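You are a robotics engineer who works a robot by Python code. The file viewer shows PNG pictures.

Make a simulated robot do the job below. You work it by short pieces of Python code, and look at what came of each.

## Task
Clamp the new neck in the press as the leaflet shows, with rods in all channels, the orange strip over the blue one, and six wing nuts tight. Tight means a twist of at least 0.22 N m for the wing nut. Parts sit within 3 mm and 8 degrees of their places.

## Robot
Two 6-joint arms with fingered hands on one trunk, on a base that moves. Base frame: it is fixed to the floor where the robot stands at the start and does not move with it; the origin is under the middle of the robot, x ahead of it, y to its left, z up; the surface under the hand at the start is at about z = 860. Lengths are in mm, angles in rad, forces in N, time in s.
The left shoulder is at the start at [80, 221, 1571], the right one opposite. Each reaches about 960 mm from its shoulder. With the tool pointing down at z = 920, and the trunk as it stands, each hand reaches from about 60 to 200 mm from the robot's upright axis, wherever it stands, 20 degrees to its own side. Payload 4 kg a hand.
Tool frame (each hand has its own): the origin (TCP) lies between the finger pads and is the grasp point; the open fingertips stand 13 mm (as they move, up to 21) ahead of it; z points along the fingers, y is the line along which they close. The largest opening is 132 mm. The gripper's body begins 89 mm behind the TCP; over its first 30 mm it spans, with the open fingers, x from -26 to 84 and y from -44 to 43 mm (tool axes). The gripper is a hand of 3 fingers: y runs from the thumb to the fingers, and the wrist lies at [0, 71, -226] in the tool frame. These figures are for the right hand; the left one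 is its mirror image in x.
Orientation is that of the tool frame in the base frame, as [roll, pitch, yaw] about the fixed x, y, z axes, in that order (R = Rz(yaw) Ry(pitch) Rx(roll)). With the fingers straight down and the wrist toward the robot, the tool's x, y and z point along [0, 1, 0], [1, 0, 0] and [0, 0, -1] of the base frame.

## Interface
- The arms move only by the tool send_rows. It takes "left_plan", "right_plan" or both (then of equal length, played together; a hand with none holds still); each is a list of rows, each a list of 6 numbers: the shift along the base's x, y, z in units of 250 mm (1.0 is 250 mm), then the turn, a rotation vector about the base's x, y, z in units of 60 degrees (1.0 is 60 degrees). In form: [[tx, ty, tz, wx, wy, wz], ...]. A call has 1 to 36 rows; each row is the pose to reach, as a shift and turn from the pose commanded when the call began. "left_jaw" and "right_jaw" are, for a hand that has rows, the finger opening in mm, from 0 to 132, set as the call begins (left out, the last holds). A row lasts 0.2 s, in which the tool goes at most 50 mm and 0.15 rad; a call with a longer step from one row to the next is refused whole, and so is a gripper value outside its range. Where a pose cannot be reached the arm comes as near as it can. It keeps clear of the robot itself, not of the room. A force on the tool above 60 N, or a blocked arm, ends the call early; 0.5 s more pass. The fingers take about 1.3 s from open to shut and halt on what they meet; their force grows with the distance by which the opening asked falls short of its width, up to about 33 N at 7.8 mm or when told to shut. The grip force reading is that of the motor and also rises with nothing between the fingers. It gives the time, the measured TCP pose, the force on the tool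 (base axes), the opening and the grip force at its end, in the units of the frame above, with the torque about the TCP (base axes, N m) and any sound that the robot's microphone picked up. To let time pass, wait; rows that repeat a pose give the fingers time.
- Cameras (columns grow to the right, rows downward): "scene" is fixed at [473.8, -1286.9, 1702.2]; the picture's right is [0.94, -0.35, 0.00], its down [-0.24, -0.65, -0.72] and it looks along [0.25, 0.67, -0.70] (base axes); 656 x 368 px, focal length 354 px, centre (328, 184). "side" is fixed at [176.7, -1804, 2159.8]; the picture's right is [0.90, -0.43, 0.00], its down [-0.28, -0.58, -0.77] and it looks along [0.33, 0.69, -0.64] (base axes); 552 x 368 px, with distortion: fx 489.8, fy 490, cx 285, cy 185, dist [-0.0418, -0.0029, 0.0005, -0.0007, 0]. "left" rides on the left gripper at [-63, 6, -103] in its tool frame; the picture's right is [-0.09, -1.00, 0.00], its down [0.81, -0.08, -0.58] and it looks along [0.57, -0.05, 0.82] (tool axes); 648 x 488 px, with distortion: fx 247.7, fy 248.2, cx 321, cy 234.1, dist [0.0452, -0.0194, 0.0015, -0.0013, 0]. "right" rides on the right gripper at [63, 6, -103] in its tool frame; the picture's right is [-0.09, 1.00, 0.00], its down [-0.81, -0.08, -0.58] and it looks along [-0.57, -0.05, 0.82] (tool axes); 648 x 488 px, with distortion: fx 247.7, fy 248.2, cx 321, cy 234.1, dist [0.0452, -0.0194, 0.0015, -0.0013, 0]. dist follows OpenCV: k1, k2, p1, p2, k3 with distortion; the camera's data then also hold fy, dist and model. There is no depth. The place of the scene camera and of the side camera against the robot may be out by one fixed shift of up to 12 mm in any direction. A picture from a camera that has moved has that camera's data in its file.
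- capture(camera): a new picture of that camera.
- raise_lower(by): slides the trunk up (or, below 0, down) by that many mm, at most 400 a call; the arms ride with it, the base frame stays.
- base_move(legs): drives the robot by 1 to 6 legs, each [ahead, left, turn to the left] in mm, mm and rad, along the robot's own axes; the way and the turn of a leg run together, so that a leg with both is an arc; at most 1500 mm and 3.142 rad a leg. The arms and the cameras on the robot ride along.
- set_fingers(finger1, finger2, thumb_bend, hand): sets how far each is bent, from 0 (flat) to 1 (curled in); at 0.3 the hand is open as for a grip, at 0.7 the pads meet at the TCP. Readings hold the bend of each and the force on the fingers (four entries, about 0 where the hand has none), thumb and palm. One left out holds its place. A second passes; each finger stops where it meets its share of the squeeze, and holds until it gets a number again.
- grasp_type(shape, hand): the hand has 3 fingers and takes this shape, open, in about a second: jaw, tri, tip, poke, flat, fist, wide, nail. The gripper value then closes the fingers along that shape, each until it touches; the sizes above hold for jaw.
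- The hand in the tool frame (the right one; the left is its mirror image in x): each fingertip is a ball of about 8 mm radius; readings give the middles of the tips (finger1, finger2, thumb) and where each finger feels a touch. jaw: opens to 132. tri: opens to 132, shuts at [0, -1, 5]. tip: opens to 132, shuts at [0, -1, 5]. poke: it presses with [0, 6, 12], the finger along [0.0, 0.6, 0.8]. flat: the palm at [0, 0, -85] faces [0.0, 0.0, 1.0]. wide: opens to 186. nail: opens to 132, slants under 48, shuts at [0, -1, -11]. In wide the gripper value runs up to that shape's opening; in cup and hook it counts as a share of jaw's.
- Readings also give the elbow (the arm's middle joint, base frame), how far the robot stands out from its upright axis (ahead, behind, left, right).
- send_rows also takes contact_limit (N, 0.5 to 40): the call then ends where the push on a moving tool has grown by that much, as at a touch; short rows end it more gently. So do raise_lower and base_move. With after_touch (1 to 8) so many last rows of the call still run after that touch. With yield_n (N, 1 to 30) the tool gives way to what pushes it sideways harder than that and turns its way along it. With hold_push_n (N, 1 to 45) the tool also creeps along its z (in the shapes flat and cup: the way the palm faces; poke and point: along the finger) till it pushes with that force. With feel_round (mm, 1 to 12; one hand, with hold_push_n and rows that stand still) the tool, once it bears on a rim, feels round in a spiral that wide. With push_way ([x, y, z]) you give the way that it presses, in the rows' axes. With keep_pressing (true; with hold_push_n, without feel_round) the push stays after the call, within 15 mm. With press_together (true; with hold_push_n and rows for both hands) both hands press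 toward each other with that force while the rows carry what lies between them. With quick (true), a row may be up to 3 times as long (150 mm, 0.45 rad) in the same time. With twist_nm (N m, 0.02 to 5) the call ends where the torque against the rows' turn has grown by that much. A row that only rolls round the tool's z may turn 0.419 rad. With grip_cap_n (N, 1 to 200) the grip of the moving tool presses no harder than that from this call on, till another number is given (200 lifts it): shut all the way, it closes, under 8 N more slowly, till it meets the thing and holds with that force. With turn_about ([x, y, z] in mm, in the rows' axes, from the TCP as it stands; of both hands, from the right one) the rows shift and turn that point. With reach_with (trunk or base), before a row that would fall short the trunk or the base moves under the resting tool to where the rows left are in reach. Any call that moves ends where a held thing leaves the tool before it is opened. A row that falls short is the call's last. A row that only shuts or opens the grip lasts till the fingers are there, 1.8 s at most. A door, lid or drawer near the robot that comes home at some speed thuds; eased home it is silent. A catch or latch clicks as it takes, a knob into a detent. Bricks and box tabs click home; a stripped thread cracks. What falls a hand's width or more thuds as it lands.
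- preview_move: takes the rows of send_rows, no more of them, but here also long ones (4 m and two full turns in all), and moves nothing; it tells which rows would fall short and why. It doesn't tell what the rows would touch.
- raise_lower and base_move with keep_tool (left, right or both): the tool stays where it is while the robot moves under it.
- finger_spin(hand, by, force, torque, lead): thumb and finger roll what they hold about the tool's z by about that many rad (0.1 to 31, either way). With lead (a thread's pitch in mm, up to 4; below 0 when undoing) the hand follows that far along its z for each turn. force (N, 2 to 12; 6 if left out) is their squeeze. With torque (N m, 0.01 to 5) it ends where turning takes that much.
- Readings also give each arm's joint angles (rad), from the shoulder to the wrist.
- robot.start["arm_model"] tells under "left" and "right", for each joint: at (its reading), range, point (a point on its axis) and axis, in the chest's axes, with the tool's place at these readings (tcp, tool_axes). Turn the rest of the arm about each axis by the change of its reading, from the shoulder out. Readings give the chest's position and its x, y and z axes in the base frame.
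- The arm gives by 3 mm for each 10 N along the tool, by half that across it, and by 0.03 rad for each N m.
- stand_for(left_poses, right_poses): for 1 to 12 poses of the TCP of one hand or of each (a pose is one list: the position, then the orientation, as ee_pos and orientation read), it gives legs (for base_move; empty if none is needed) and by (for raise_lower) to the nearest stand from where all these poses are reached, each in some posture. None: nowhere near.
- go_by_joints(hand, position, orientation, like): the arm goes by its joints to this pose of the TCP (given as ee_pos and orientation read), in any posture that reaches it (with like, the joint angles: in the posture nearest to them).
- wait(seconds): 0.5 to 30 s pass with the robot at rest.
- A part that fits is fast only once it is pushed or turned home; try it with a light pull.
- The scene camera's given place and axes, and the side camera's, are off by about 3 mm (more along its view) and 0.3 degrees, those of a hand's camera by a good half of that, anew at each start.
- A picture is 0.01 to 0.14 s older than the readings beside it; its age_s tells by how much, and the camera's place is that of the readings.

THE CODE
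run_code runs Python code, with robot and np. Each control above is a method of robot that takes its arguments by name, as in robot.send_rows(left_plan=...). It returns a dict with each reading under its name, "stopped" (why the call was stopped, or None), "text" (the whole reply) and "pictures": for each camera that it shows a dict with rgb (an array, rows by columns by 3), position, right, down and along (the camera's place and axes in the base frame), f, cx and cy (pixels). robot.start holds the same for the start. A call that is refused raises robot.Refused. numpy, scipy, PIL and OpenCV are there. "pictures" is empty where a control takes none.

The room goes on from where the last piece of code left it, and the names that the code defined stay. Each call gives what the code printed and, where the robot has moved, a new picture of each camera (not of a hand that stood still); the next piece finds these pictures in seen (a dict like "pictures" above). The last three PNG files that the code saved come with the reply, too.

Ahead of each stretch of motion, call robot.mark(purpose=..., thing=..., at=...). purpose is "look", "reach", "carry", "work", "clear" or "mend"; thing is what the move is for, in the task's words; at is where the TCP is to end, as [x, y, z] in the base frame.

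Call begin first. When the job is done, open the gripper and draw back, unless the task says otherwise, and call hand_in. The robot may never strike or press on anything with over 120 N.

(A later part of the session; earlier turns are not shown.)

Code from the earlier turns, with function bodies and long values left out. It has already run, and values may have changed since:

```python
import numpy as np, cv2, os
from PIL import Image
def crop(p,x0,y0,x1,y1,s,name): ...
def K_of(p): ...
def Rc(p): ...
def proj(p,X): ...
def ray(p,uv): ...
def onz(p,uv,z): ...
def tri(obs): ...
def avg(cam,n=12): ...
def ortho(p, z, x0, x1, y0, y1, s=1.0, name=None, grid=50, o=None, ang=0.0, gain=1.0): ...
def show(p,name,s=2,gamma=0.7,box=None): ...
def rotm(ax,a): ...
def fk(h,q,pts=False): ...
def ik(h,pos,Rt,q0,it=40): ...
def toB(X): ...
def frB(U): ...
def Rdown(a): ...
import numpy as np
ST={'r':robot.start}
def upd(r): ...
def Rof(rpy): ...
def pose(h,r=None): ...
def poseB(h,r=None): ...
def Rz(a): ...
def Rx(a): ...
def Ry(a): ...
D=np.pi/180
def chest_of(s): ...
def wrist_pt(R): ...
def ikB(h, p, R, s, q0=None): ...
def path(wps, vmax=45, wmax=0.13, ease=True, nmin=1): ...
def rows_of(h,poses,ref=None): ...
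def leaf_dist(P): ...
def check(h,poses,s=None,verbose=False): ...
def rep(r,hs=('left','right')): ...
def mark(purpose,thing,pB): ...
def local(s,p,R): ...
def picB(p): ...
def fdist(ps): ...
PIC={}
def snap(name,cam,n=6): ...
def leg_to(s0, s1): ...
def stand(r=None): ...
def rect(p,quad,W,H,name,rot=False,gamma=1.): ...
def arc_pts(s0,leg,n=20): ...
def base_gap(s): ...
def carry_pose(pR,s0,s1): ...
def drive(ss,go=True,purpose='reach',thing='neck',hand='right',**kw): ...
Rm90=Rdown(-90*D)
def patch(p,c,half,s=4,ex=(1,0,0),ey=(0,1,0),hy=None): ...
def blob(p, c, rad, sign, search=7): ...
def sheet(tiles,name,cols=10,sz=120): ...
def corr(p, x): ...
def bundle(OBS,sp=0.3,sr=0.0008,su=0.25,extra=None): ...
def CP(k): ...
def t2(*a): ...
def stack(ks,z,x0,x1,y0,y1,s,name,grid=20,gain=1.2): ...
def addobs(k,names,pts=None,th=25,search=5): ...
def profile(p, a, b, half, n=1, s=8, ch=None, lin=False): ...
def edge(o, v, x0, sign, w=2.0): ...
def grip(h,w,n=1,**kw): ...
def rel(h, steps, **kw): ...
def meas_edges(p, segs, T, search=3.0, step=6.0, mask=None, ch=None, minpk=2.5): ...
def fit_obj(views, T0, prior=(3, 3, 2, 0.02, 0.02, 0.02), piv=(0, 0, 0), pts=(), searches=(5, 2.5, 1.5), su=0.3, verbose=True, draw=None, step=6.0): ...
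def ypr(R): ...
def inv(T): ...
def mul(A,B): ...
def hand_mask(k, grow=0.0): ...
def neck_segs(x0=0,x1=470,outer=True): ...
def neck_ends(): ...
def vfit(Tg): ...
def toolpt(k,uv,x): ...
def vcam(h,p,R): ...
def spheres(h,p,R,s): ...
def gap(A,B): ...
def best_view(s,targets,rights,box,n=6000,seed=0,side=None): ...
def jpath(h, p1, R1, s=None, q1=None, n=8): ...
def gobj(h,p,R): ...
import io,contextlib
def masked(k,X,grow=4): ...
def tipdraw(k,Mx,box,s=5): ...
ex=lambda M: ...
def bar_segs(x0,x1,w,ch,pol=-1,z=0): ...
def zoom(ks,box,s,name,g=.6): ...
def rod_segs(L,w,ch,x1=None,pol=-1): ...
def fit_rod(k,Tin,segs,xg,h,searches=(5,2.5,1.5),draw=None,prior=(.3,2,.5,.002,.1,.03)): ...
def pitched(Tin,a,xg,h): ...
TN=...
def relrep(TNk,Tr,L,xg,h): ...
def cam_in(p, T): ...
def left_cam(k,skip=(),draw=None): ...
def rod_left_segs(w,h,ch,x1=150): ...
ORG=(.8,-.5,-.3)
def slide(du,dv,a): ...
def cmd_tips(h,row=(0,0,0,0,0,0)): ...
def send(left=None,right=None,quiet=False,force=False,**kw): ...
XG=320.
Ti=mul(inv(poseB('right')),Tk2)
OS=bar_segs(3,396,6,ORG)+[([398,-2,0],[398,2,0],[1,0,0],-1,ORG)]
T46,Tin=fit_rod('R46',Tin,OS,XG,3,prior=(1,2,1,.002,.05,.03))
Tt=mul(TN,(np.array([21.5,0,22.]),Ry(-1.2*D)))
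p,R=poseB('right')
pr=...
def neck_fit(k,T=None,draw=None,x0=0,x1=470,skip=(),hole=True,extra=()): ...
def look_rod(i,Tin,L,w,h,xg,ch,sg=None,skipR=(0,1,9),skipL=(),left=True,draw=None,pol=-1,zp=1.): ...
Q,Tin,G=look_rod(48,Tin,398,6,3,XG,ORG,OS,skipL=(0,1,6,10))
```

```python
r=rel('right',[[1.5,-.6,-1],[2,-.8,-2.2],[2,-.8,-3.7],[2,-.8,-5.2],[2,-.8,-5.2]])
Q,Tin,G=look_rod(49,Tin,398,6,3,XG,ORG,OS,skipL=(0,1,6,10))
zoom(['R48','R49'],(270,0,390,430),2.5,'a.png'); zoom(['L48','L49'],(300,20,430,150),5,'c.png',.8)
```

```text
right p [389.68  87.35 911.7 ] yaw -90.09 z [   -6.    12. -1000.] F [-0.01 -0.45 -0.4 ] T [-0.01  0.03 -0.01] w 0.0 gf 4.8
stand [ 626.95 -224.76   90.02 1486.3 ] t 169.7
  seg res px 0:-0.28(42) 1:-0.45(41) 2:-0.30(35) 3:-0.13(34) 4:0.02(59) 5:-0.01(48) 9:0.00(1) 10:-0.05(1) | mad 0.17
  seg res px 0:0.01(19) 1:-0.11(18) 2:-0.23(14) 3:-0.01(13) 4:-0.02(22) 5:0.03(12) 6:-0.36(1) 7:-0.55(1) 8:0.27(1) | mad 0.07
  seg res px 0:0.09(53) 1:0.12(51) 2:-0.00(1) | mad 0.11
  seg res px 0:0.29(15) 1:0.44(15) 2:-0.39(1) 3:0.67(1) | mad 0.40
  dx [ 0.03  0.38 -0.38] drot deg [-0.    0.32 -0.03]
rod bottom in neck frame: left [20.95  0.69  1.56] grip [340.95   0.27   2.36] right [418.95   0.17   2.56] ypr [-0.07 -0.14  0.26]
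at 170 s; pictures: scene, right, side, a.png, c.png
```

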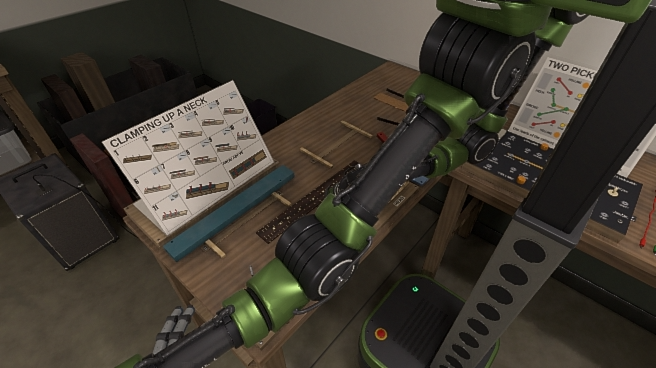

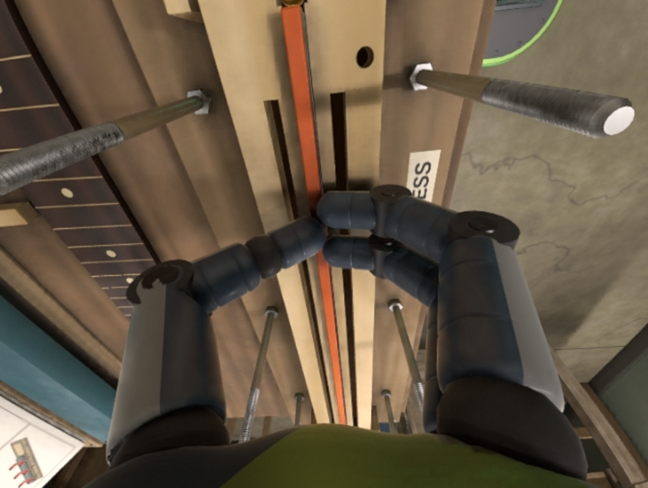

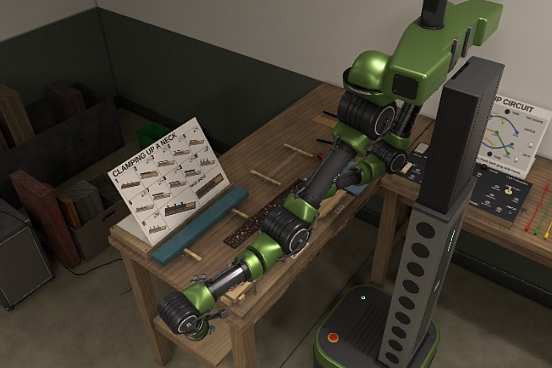

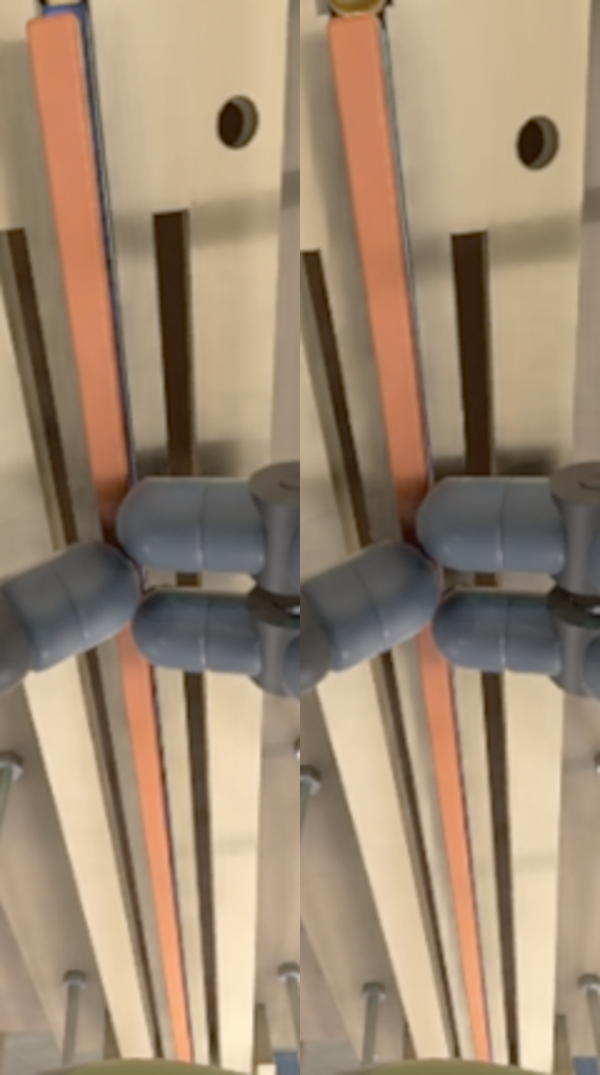

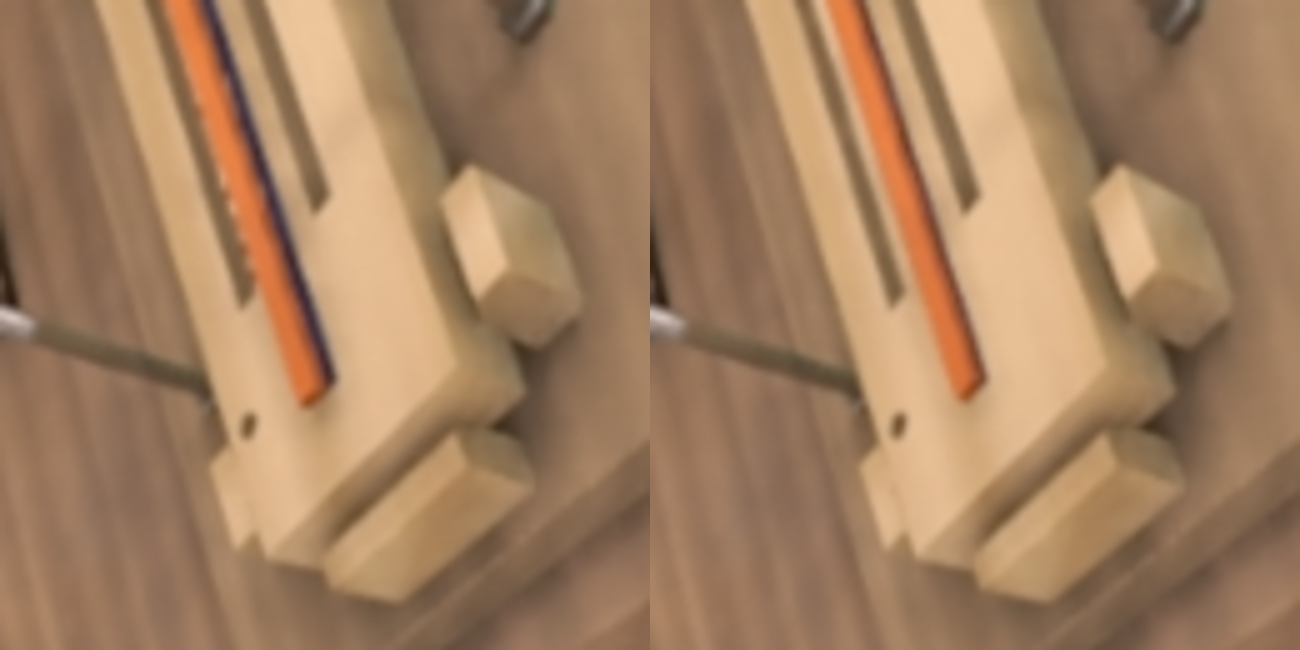

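```python
r=rel('right',[[.4,-.2,-.2,0,0,.04*D],[.7,-.35,-.5,0,0,.08*D],[.7,-.35,-.8,0,0,.08*D],[.7,-.35,-.8,0,0,.08*D]])
Q,Tin,G=look_rod(50,Tin,398,6,3,XG,ORG,OS,skipL=(0,1,6,10))
zoom(['R49','R50'],(270,0,390,430),2.5,'a.png'); zoom(['L49','L50'],(320,50,400,120),8,'c.png',.8)
```

```text
right p [390.53  87.47 910.7 ] yaw -90.09 z [   -6.    12. -1000.] F [-0.17 -1.38  0.4 ] T [ 0.02 -0.05  0.  ] w 0.0 gf 5.5
stand [ 627.04 -224.81   90.02 1486.3 ] t 170.6
  seg res px 0:-0.28(41) 1:-0.46(40) 2:-0.26(34) 3:-0.14(34) 4:0.02(58) 5:-0.02(47) 9:-0.02(1) 10:0.01(1) | mad 0.17
  seg res px 0:0.00(19) 1:-0.13(18) 2:-0.24(14) 3:0.02(13) 4:-0.04(22) 5:-0.00(12) 6:-0.46(1) 7:-0.50(1) 8:0.27(1) | mad 0.07
  seg res px 0:0.09(54) 1:0.11(51) | mad 0.11
  seg res px 0:0.24(15) 1:0.85(14) 2:-0.58(1) 3:0.65(1) | mad 0.71
  dx [-0.05  0.79 -0.28] drot deg [-0.   -0.02  0.08]
rod bottom in neck frame: left [22.71  0.34 -0.78] grip [342.71   0.35   0.52] right [420.71   0.35   0.84] ypr [ 0.   -0.23  0.25]
at 171 s; pictures: scene, side, a.png, c.png
```

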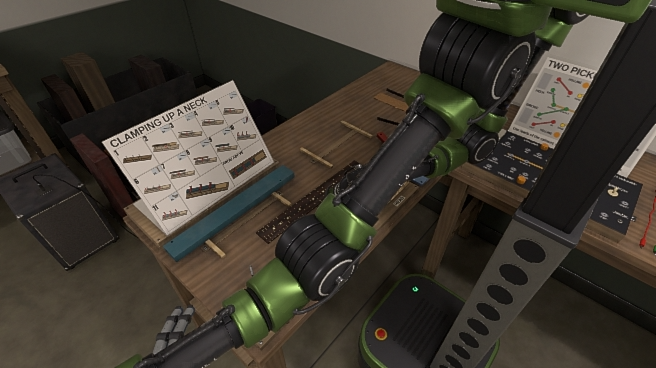

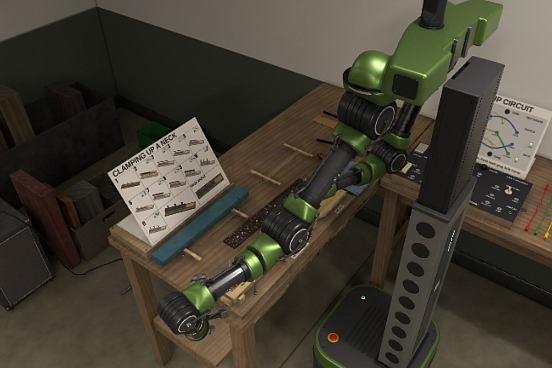

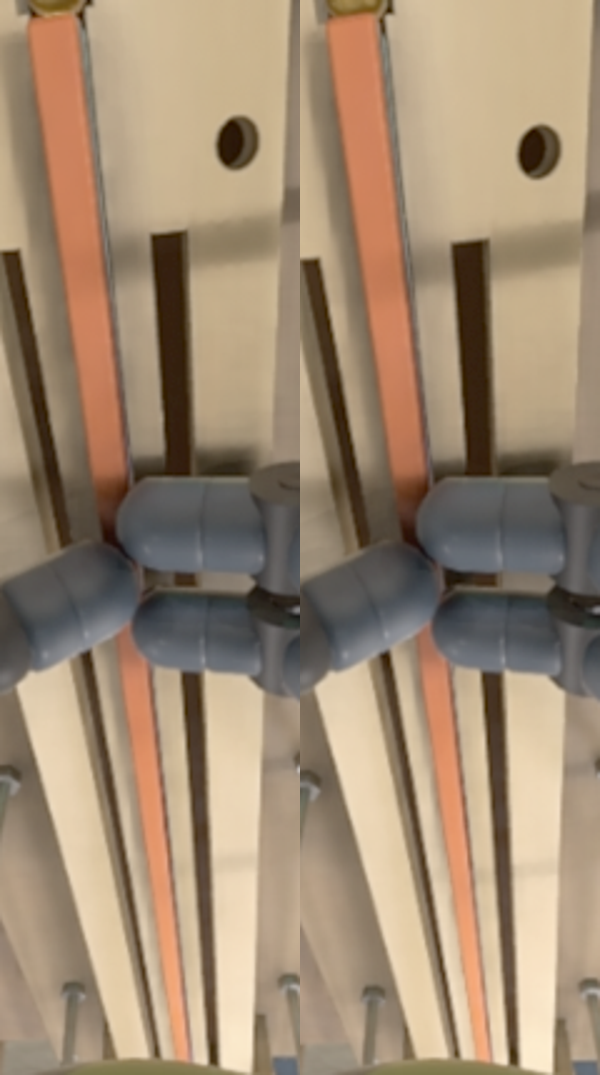

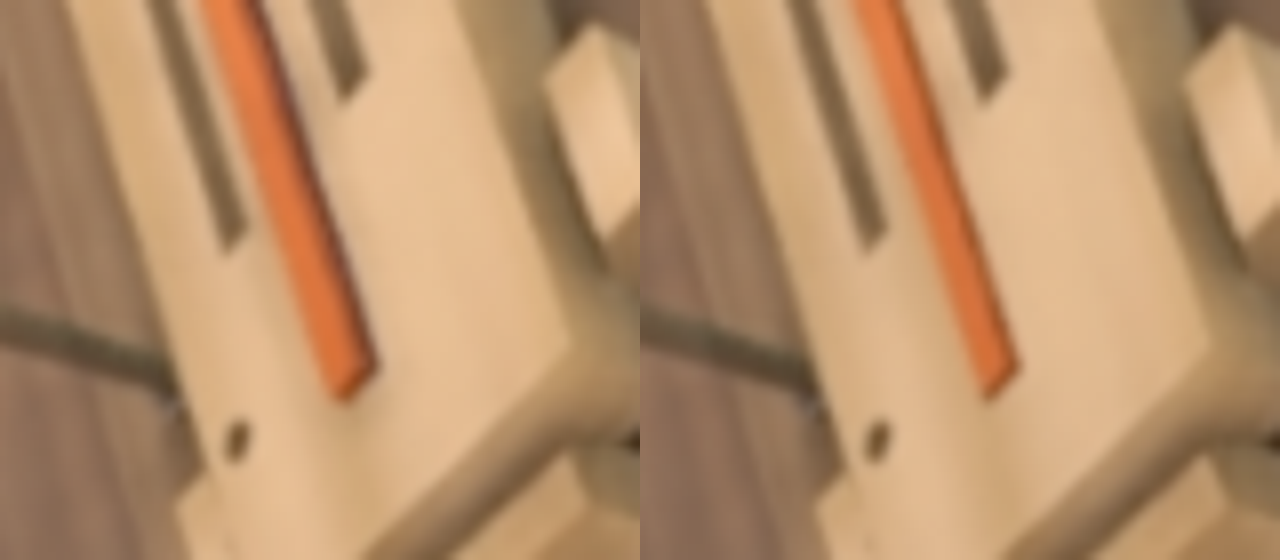

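```python
r=rel('right',[[-.3,-.3,-.4],[-.4,-.35,-.9],[-.4,-.35,-1.4]],contact_limit=2)
r=grip('right',10)
snap('R51','right',10);snap('L51','left',10)
zoom(['R50','R51'],(270,0,390,430),2.5,'a.png'); zoom(['L50','L51'],(320,50,400,120),8,'c.png',.8)
```

```text
right p [389.39  88.3  909.9 ] yaw -90.09 z [   -6.    14. -1000.] F [-0.71  0.38  1.  ] T [0.   0.   0.01] w 0.0 gf 5.4
stand [ 627.04 -224.81   90.02 1486.3 ] t 171.4
right p [389.39  88.3  909.9 ] yaw -90.09 z [   -6.    14. -1000.] F [-0.11  0.85 -0.3 ] T [-0.03  0.01 -0.07] w 9.7 gf 0.2
stand [ 627.04 -224.81   90.02 1486.3 ] t 172.4
  tips [[12.2, 11.7, -11.1], [-12.6, 13.1, -10.8], [0.4, -12.9, -13.1]] ff [0.1, 0.0, 0.1, 0.1, 0.0, 0.0] touch None
at 172 s; pictures: scene, right, side, a.png, c.png
```

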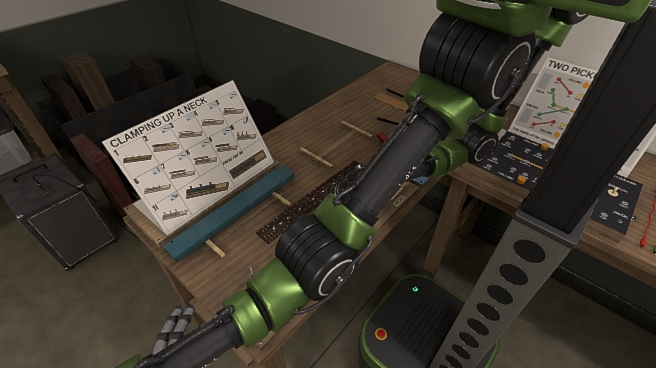

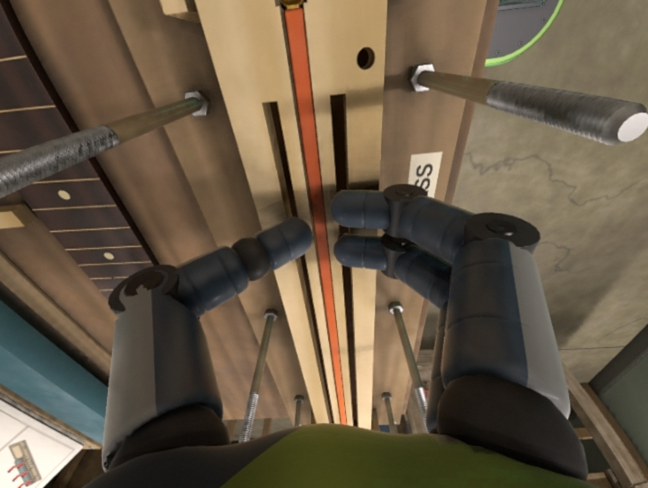

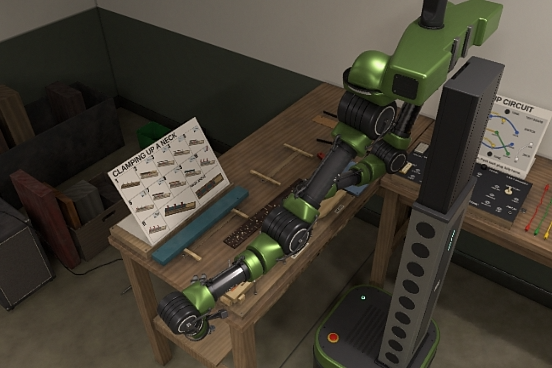

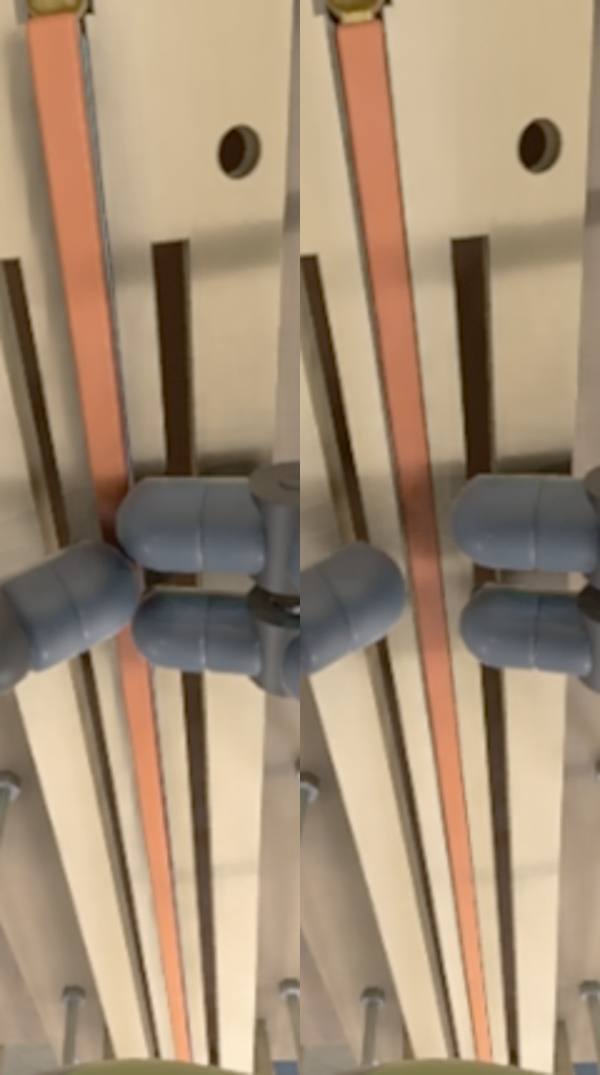

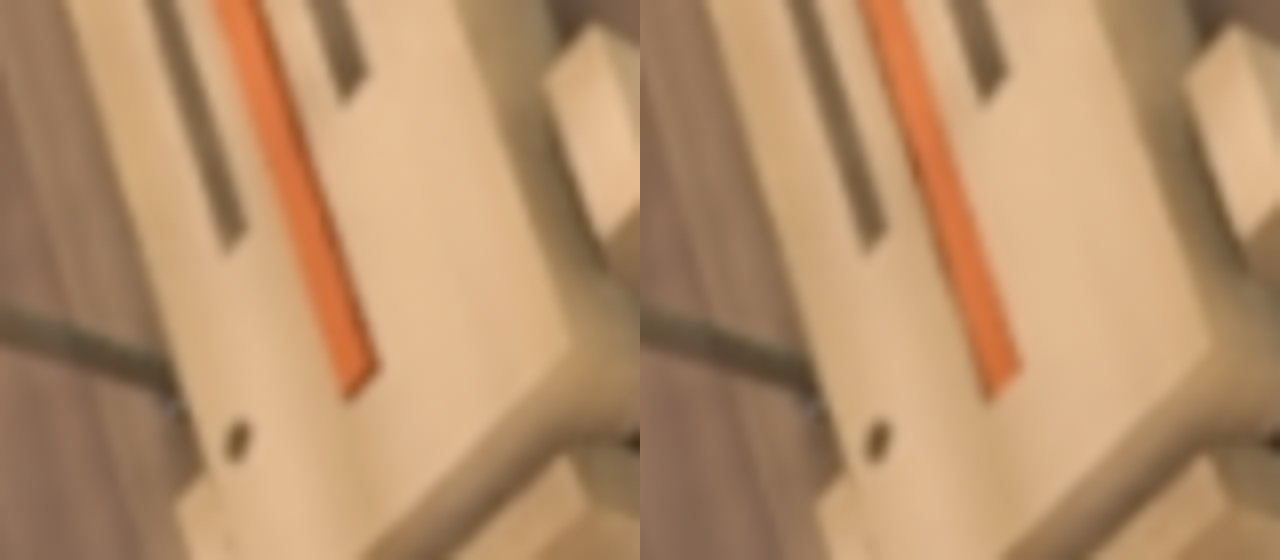

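```python
stack(['R14'],868,940,1060,200,400,4,'b.png',10)
p,R=poseB('right'); Rc1=Rdown(192.3*D)
pr=path([(p,R),(p+[0,0,45],R),(np.array([410,100,1005.]),Rm90),(np.array([700,150,1020.]),Rdown(240*D)),(np.array([1014,176,960.]),Rc1)],vmax=45); check('right',pr)
mark('reach','carbon rod',[1018,170,860])
r=send(right=pr,right_jaw=16)
snap('R52','right',10)
ortho(CP('R52'),868,930,1130,40,400,3.5,'a.png',10,gain=1.6);
```

```text
right 18 rows: joint margin 0.24, stretch left 134, leaflet gap 266, arm lowest z 1040, max dq 0.14
right p [1014.29  176.91  958.  ] yaw -167.37 z [   -2.    -3. -1000.] F [-0.39  0.32  0.2 ] T [-0.01 -0.03 -0.02] w 15.6 gf 0.1
stand [ 628.42 -225.21   90.02 1485.7 ] t 177.2
at 177 s; pictures: scene, right, side, b.png, a.png
```

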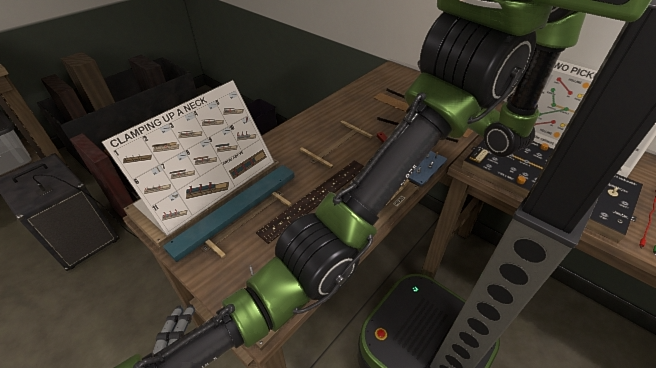

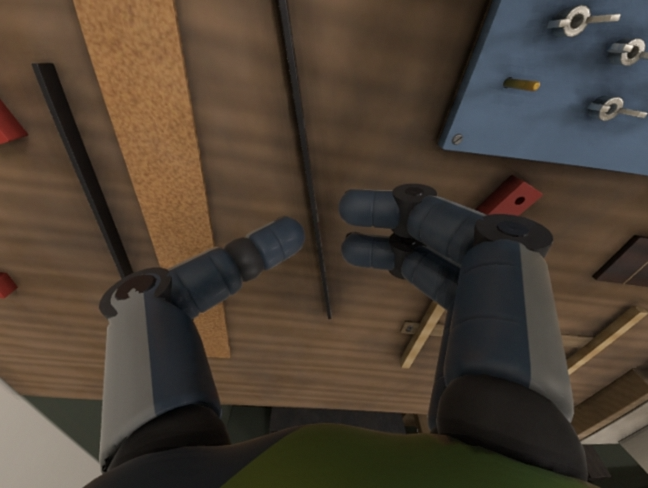

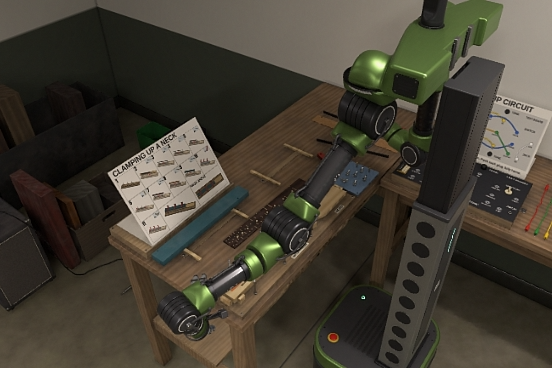

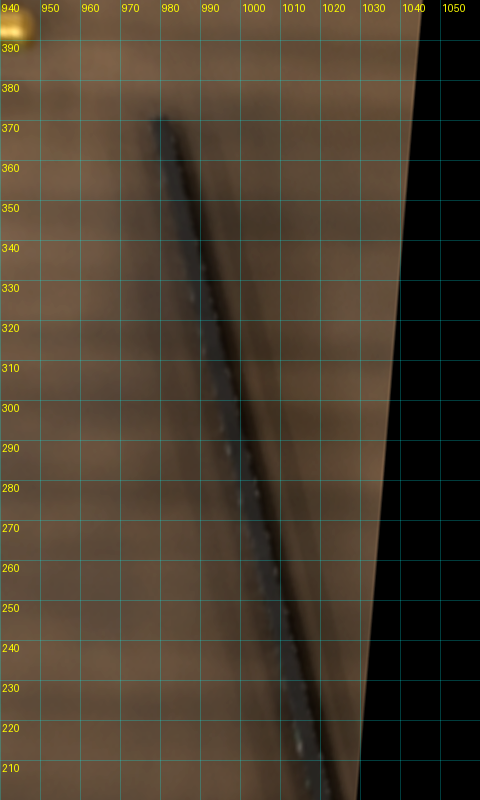

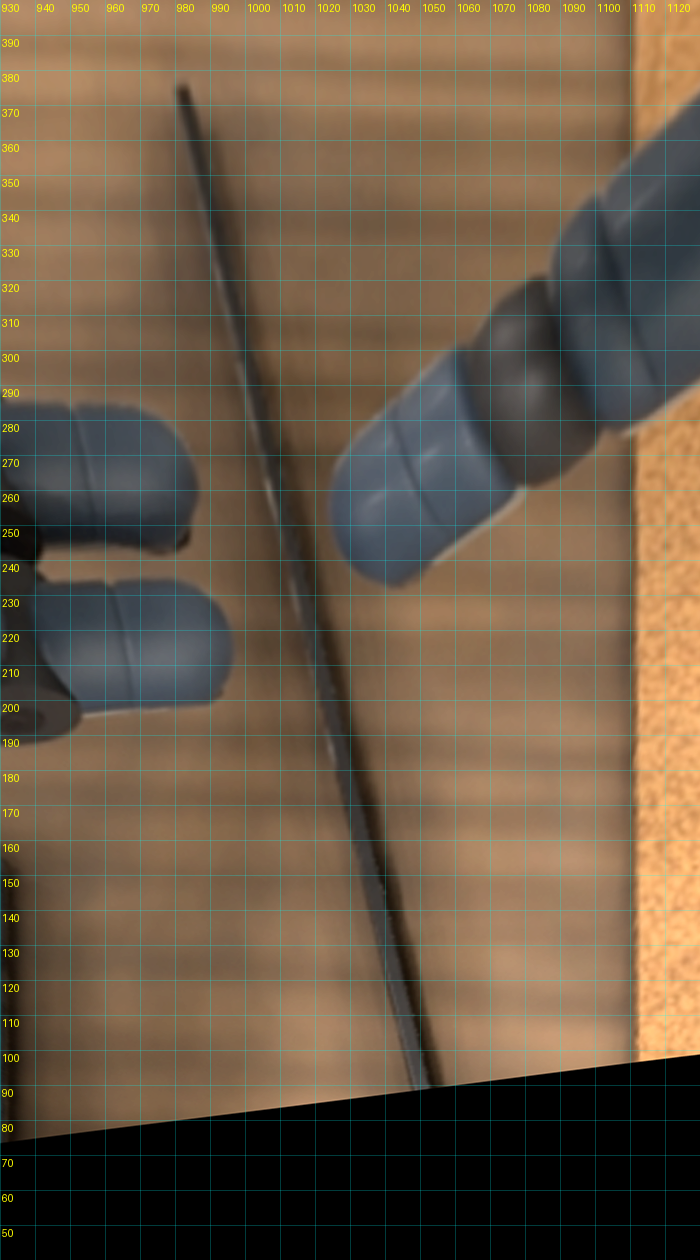

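```python
zoom(['R52'],(10,40,260,300),4.5,'a.png',.5)
p=CP('R52'); print(p['position'],CP('R14')['position'])
a=np.array([981.5,374,869.]); d=np.array([np.cos(-76.6*D),np.sin(-76.6*D),0])
ims=[]
for k in ('R52','R14'):
    im,W=patch(CP(k),a+d*150,170,4.4,ex=d,ey=np.cross([0,0,1],d),hy=14); ims.append((255*(im/255.)**.5).astype(np.uint8))
Image.fromarray(np.concatenate(ims,0)).save('b.png')
for k,x in (('R52',270),('R52',220),('R52',60),('R14',140),('R14',60)):
    o,v=profile(CP(k),a+d*(x-12),a+d*(x+12),8); c=CP(k)['position']-a; print(k,x,'slope %.2f'%(c@np.cross([0,0,1],d)/c[2]),np.round(v[::4]).astype(int).tolist())
o,v=profile(p,[1193,175,869],[1193,200,869],22); print('rod2',(1193-p['position'][0])/(p['position'][2]-869),np.round(v[::4]).astype(int).tolist())
for u in (1108,1165):
    o,v=profile(p,[u,130,863],[u,170,863],9); print('cork',u,np.round(v[::4]).astype(int).tolist())
```

```text
[1025.63  112.86 1063.74] [ 996.94  260.66 1146.84]
R52 270 slope -0.09 [68, 68, 68, 66, 65, 63, 62, 62, 61, 61, 61, 56, 47, 44, 48, 49, 45, 42, 42, 43, 42, 37, 28, 18, 14, 16, 20, 25, 29, 33, 40, 48, 57]
R52 220 slope -0.09 [62, 62, 60, 59, 58, 57, 56, 55, 55, 54, 53, 49, 44, 40, 38, 37, 36, 36, 36, 36, 34, 30, 24, 19, 18, 19, 21, 24, 28, 33, 38, 42, 47]
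R52 60 slope -0.09 [47, 46, 46, 45, 44, 44, 43, 42, 42, 44, 46, 49, 50, 47, 41, 35, 31, 29, 28, 29, 30, 32, 34, 36, 36, 37, 38, 39, 41, 44, 46, 49, 51]
R14 140 slope -0.04 [39, 39, 38, 38, 37, 38, 37, 36, 35, 33, 32, 32, 32, 32, 31, 27, 19, 14, 15, 17, 19, 23, 30, 35, 39, 42, 44, 45, 44, 43, 41, 42, 42]
R14 60 slope -0.04 [42, 41, 40, 40, 40, 40, 39, 37, 34, 33, 32, 32, 32, 31, 29, 24, 18, 15, 17, 19, 21, 24, 29, 35, 39, 42, 44, 45, 45, 44, 42, 41, 41]
rod2 0.8594506288760402 [68, 68, 67, 66, 66, 65, 65, 65, 65, 65, 65, 63, 56, 47, 40, 38, 39, 39, 41, 42, 41, 34, 27, 23, 21, 21, 21, 20, 19, 19, 18, 18, 18, 18, 17, 17, 16, 16, 15, 14, 16, 25, 40, 52, 57, 58, 58, 59, 60, 61, 62, 63, 64, 65, 65, 66, 66, 67, 68, 68, 69, 70, 71, 71, 72, 73, 73, 73, 74, 75, 75, 75, 76, 76, 76, 77, 77, 77, 77, 77, 77, 76, 76, 75, 74, 73, 72, 71, 70]
cork 1108 [112, 112, 112, 111, 105, 92, 80, 69, 62, 60, 61, 63, 64, 66, 68, 70, 72, 73, 74, 75, 76, 77, 77, 78, 79, 79, 80, 80, 81, 81, 81, 82, 82, 82, 83, 83, 83]
cork 1165 [65, 70, 86, 104, 112, 113, 112, 112, 112, 113, 113, 113, 113, 113, 113, 112, 111, 109, 108, 109, 111, 113, 113, 113, 112, 111, 110, 110, 111, 112, 112, 112, 111, 112, 113, 114, 114]
at 177 s; pictures: a.png, b.png
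```

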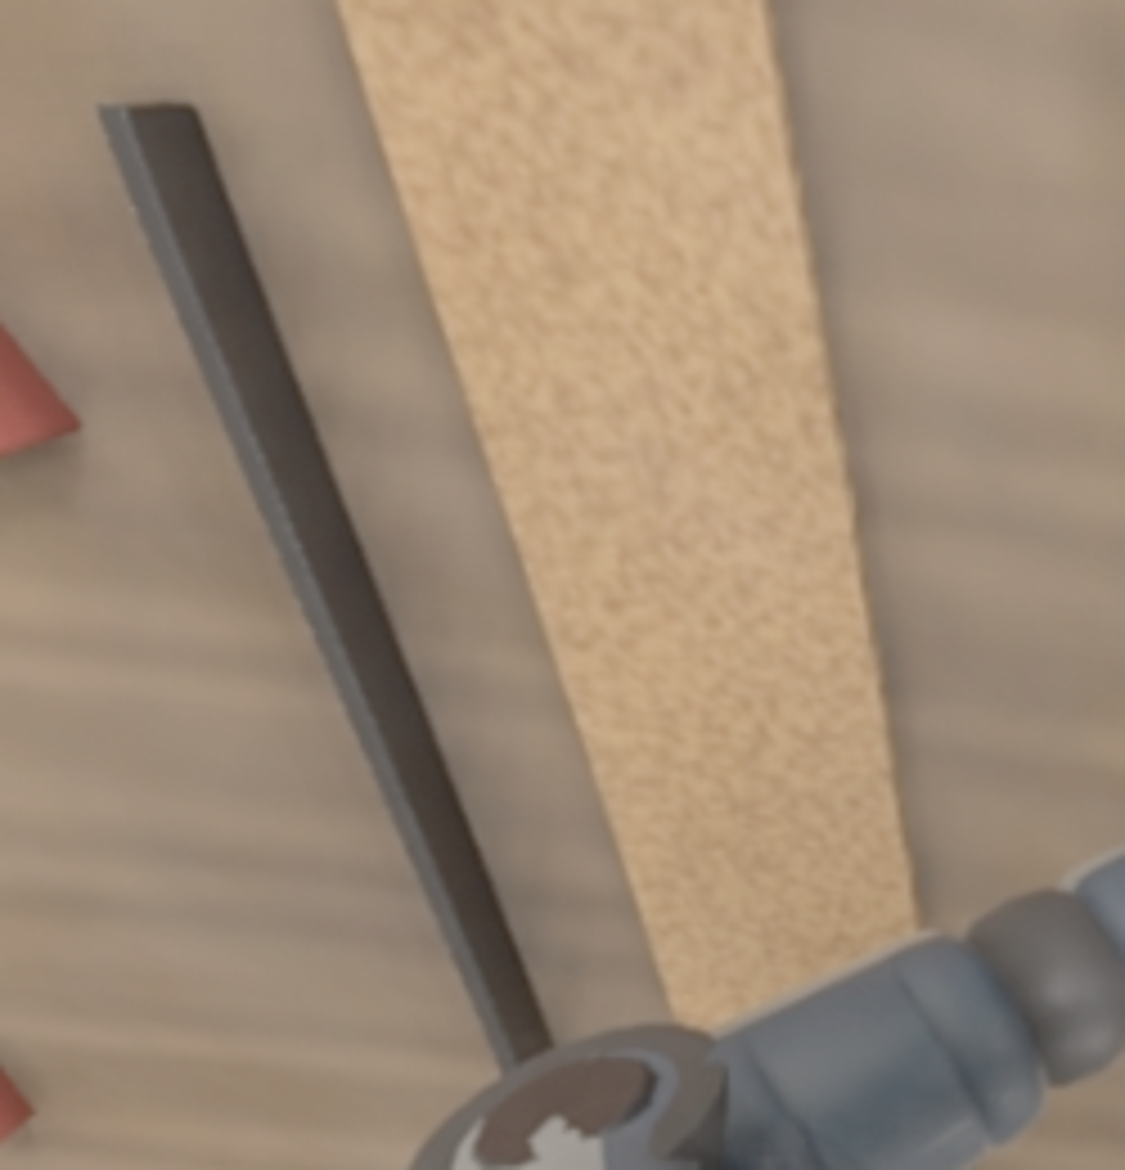

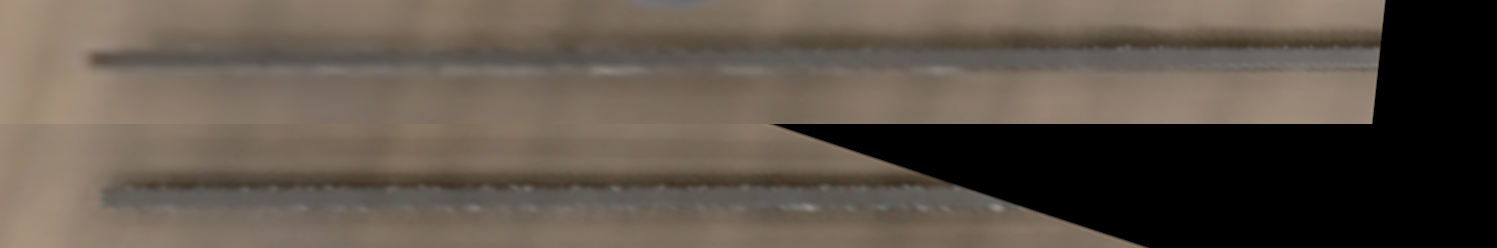

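```python
nrm=np.cross([0,0,1],d); e0=a+d*3.5+nrm*0.55; e0[2]=871
Tc=(e0,Rz(-76.6*D)); XG=209.; c=Tc[0]+Tc[1]@[XG,0,0]
Rg=Tc[1]@Rx(1.0*D)@Rm90; g=np.array([c[0],c[1],864.])-nrm*1.0; print(g,np.arctan2(Rg[1,1],Rg[0,1])/D)
r=send(right=path([poseB('right'),(g+[0,0,30],Rg),(g,Rg)],vmax=22))
snap('R53','right',12)
def strip_view(k,T,x0,x1,name,hy=12,s=4.4,g=.5,zoff=0):
    im,W=patch(CP(k),T[0]+T[1]@[(x0+x1)/2,0,zoff],(x1-x0)/2,s,ex=T[1][:,0],ey=T[1][:,1],hy=hy); im=(255*(im/255.)**g).astype(np.uint8); im=cv2.resize(im,None,fx=1,fy=3,interpolation=cv2.INTER_CUBIC)
    im[im.shape[0]//2,::8]=(255,0,0); Image.fromarray(im).save(name)
strip_view('R53',Tc,-20,300,'a.png')
for x in (275,245,150,100,40):
    o,v=profile(CP('R53'),Tc[0]+d*(x-10),Tc[0]+d*(x+10),6); cc=CP('R53')['position']-Tc[0]; print(x,'slope %.2f'%(cc@nrm/cc[2]),np.round(v[::4]).astype(int).tolist())
Ti=mul(inv(poseB('right')),Tc); print('model in tool',Ti[0]+Ti[1]@[XG,0,0],ypr(Ti[1]))
```

```text
[1030.31  167.18  864.  ] -166.6
right p [1029.6  167.6  864.3] yaw -166.97 z [   18.    -2. -1000.] F [ 0.18 -0.09  0.5 ] T [-0.03  0.01  0.01] w 15.6 gf 0.0
stand [ 628.32 -225.38   90.02 1485.7 ] t 178.9
275 slope -0.08 [66, 65, 64, 63, 63, 60, 47, 45, 56, 43, 42, 42, 43, 43, 40, 34, 17, 12, 18, 19, 22, 25, 30, 35, 44]
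245 slope -0.08 [54, 54, 53, 53, 52, 49, 43, 35, 34, 32, 32, 32, 33, 33, 30, 27, 15, 12, 18, 20, 21, 24, 27, 31, 36]
150 slope -0.08 [35, 35, 35, 33, 32, 33, 36, 39, 34, 28, 27, 27, 27, 26, 27, 28, 27, 27, 28, 29, 30, 31, 32, 34, 35]
100 slope -0.08 [44, 44, 43, 43, 46, 49, 49, 41, 34, 30, 30, 30, 30, 30, 32, 35, 35, 35, 36, 38, 39, 42, 45, 47, 48]
40 slope -0.08 [51, 50, 50, 50, 51, 52, 49, 43, 38, 36, 36, 36, 36, 36, 37, 38, 38, 39, 39, 40, 42, 44, 47, 49, 51]
model in tool [ 0.6  -1.71 -6.67] [ -0.37  -0.35 178.99]
at 179 s; pictures: scene, right, side, a.png
```

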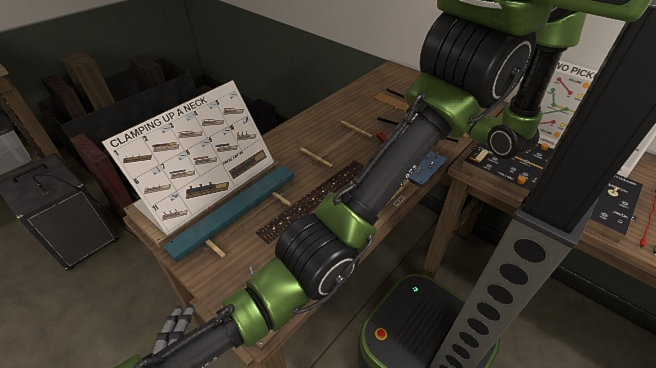

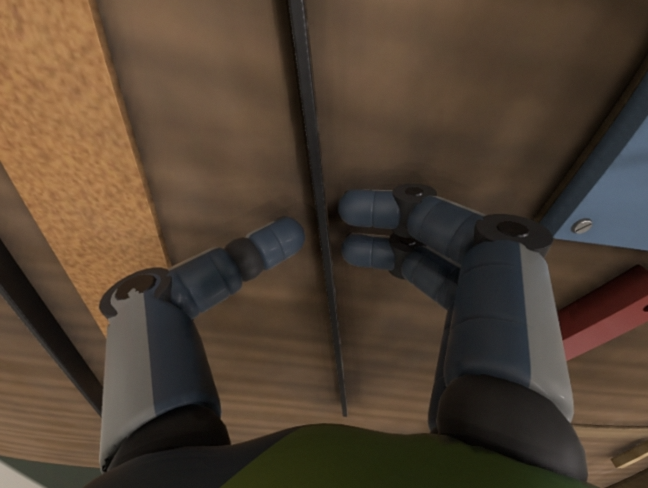

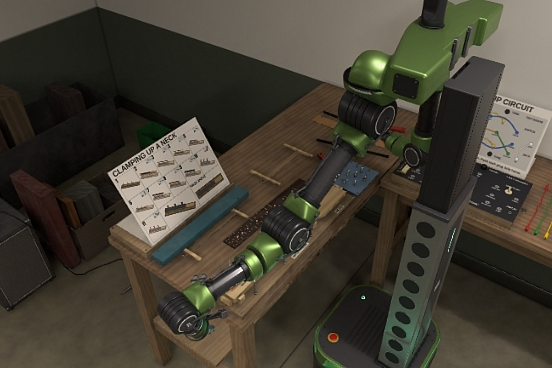

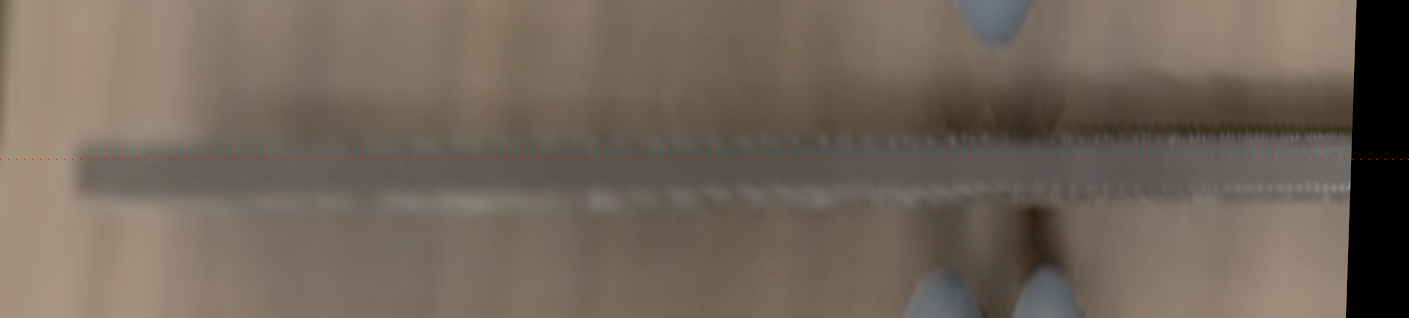

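```python
import inspect
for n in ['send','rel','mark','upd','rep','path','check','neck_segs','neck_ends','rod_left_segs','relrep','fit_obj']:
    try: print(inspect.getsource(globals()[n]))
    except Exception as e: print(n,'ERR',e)
print(poseB('right'),poseB('left'),stand(),Tc,XG)
print({k:v for k,v in ST['r'].items() if k.startswith('right')})
```

```text
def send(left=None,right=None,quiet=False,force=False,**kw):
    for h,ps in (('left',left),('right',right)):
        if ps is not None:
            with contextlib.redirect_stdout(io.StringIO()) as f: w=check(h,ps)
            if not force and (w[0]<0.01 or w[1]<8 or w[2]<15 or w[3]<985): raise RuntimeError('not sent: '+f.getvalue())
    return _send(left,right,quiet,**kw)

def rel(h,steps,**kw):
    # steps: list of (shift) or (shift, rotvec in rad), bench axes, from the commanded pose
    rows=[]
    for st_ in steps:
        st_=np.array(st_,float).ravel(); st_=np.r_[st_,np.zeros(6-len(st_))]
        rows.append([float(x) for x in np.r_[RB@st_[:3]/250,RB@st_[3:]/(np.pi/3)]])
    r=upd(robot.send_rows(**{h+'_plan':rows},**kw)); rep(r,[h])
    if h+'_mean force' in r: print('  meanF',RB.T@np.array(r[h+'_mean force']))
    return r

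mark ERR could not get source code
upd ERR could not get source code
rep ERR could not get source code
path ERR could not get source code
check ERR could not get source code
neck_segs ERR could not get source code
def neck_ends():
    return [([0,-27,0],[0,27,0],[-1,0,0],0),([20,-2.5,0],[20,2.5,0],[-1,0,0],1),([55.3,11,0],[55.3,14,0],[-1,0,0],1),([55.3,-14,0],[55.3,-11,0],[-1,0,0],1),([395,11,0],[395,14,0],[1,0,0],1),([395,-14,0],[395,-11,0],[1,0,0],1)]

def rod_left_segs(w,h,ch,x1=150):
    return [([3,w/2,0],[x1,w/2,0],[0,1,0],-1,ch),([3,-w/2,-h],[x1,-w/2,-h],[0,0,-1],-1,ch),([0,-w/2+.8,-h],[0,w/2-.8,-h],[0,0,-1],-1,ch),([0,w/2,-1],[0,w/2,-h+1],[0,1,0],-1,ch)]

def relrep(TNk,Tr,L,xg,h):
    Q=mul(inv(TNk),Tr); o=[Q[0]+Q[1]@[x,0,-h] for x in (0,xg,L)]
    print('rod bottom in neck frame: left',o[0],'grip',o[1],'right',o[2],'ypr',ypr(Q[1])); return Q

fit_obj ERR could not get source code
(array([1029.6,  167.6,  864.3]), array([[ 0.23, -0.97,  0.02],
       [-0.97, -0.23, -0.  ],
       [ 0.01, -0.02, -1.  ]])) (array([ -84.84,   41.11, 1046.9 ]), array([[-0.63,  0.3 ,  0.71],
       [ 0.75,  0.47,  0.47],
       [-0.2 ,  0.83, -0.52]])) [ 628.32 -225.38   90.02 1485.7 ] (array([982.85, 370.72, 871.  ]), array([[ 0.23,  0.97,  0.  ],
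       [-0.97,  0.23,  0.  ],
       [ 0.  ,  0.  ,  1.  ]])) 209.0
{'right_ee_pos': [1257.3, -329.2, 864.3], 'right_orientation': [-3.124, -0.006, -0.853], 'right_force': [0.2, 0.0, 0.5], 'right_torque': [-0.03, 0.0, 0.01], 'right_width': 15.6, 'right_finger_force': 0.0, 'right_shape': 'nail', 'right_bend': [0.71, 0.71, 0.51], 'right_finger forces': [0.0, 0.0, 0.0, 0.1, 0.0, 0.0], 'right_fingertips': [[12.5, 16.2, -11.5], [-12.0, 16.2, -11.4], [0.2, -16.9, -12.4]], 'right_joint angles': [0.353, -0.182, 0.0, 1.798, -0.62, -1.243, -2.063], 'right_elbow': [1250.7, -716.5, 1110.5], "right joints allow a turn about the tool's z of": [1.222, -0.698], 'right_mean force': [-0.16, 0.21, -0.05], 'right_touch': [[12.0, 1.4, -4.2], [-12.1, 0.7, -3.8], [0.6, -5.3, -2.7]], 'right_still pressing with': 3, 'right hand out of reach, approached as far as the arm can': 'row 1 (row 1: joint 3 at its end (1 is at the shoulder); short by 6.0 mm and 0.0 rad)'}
at 179 s; pictures: none, as the robot has not moved
```

```python
s=stand()
for v in (102.5,77.3):
    for z in (908,935,990):
        q,m,sl,_=ikB('right',np.array([312.4,v,z]),Rm90,s); print(v,z,np.round(q,2),round(m,3),round(sl,1))
print(Rm90)
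```

```text
102.5 908 [-1.25  0.53  0.    1.   -0.67 -1.34 -1.8 ] 0.618 55.3
102.5 935 [-1.25  0.52  0.    1.1  -0.66 -1.4  -1.85] 0.603 69.2
102.5 990 [-1.25  0.52  0.    1.25 -0.65 -1.53 -1.95] 0.478 94.9
77.3 908 [-1.29  0.5   0.    1.05 -0.67 -1.38 -1.77] 0.575 61.7
77.3 935 [-1.29  0.5   0.    1.14 -0.67 -1.44 -1.83] 0.564 75.7
77.3 990 [-1.29  0.5   0.    1.29 -0.66 -1.57 -1.92] 0.44 101.7
[[ 1.  0.  0.]
 [ 0. -1.  0.]
 [ 0.  0. -1.]]
at 179 s; pictures: none, as the robot has not moved
```

```python
p,R=poseB('right'); mark('reach','carbon rod',[p[0],p[1],858.5])
r=rel('right',[[0,0,-4.5],[0,0,-4.5],[0,0,-4.5],[0,0,-4.5]],hold_push_n=3,push_way=[0,0,-1]); print(r['text'][:600])
```

```text
right p [1028.88  167.31  857.3 ] yaw -166.85 z [   21.    -0. -1000.] F [ 1.02 -0.43  3.5 ] T [ 0.02 -0.07 -0.03] w 16.1 gf 0.1
stand [ 627.89 -224.7    90.01 1485.7 ] t 179.9
  meanF [ 0.45 -0.09  1.36]
clock: 179.9
left_ee_pos: [333.9, -965.9, 1046.9]
left_orientation: [2.132, 0.199, 2.763]
left_force: [0.5, -0.4, -0.2]
left_mean force: [-0.17, -0.33, 0.09]
left_torque: [-0.01, -0.01, -0.02]
left_width: 131.8
left_finger_force: 0.1
left_shape: jaw
left_bend: [0.3, 0.3, 0.3]
left_finger forces: [0.1, 0.1, 0.1, 0.0, 0.1, 0.0]
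left_fingertips: [[-12.1, 73.4, 5.3], [12.6, 73.9, 4.5], [0.4, -74.4, 4.3]]
left_joint angles: [1.398, 0.805, 0.0, 0.796, 0.124, -1.946, -2.21]
left_elbow: [573.0, -986.7, 1252.5]
right_ee_pos: [1256.8, -329.8, 857.3]
right_orientation: [-3.121, -0.005, -0.851]
right_forc
at 180 s; pictures: scene, right, side
```

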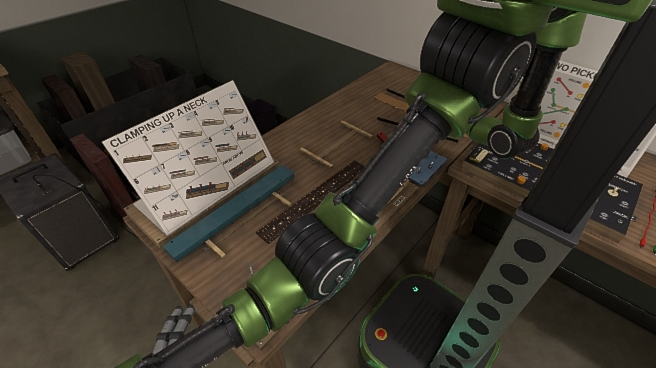

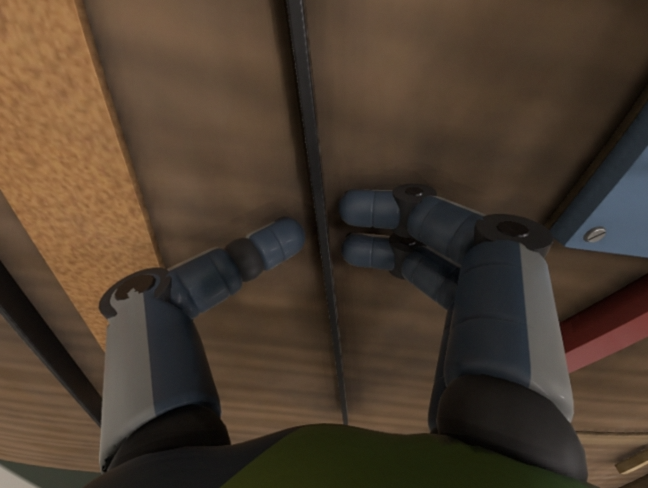

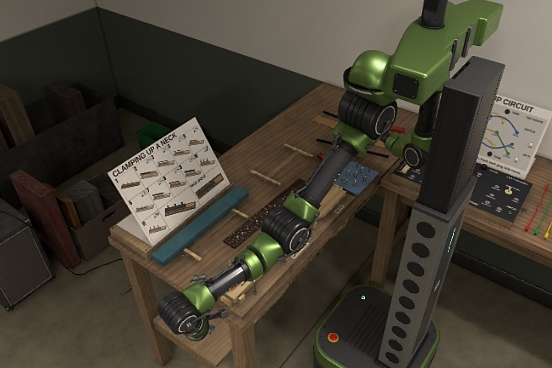

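```python
r=grip('right',0,n=7,grip_cap_n=7,hold_push_n=3,push_way=[0,0,-1]); print(r['stopped'])
snap('R54','right',8); zoom(['R53','R54'],(250,150,420,300),4,'a.png')
```

```text
right p [1029.39  167.83  856.4 ] yaw -166.85 z [   19.    -1. -1000.] F [-0.08  0.27  3.2 ] T [ 0.04 -0.02  0.02] w 2.0 gf 7.4
stand [ 627.72 -224.61   90.02 1485.6 ] t 181.7
  tips [[12.2, 8.2, -11.1], [-12.3, 7.9, -10.4], [0.1, -9.3, -12.7]] ff [2.6, 4.0, 0.1, 0.0, 7.8, 0.1] touch [[12.2, 2.7, -11.6], [-11.5, 3.4, -9.5], [-1.3, -3.9, -9.4]]
None
at 182 s; pictures: scene, right, side, a.png
```

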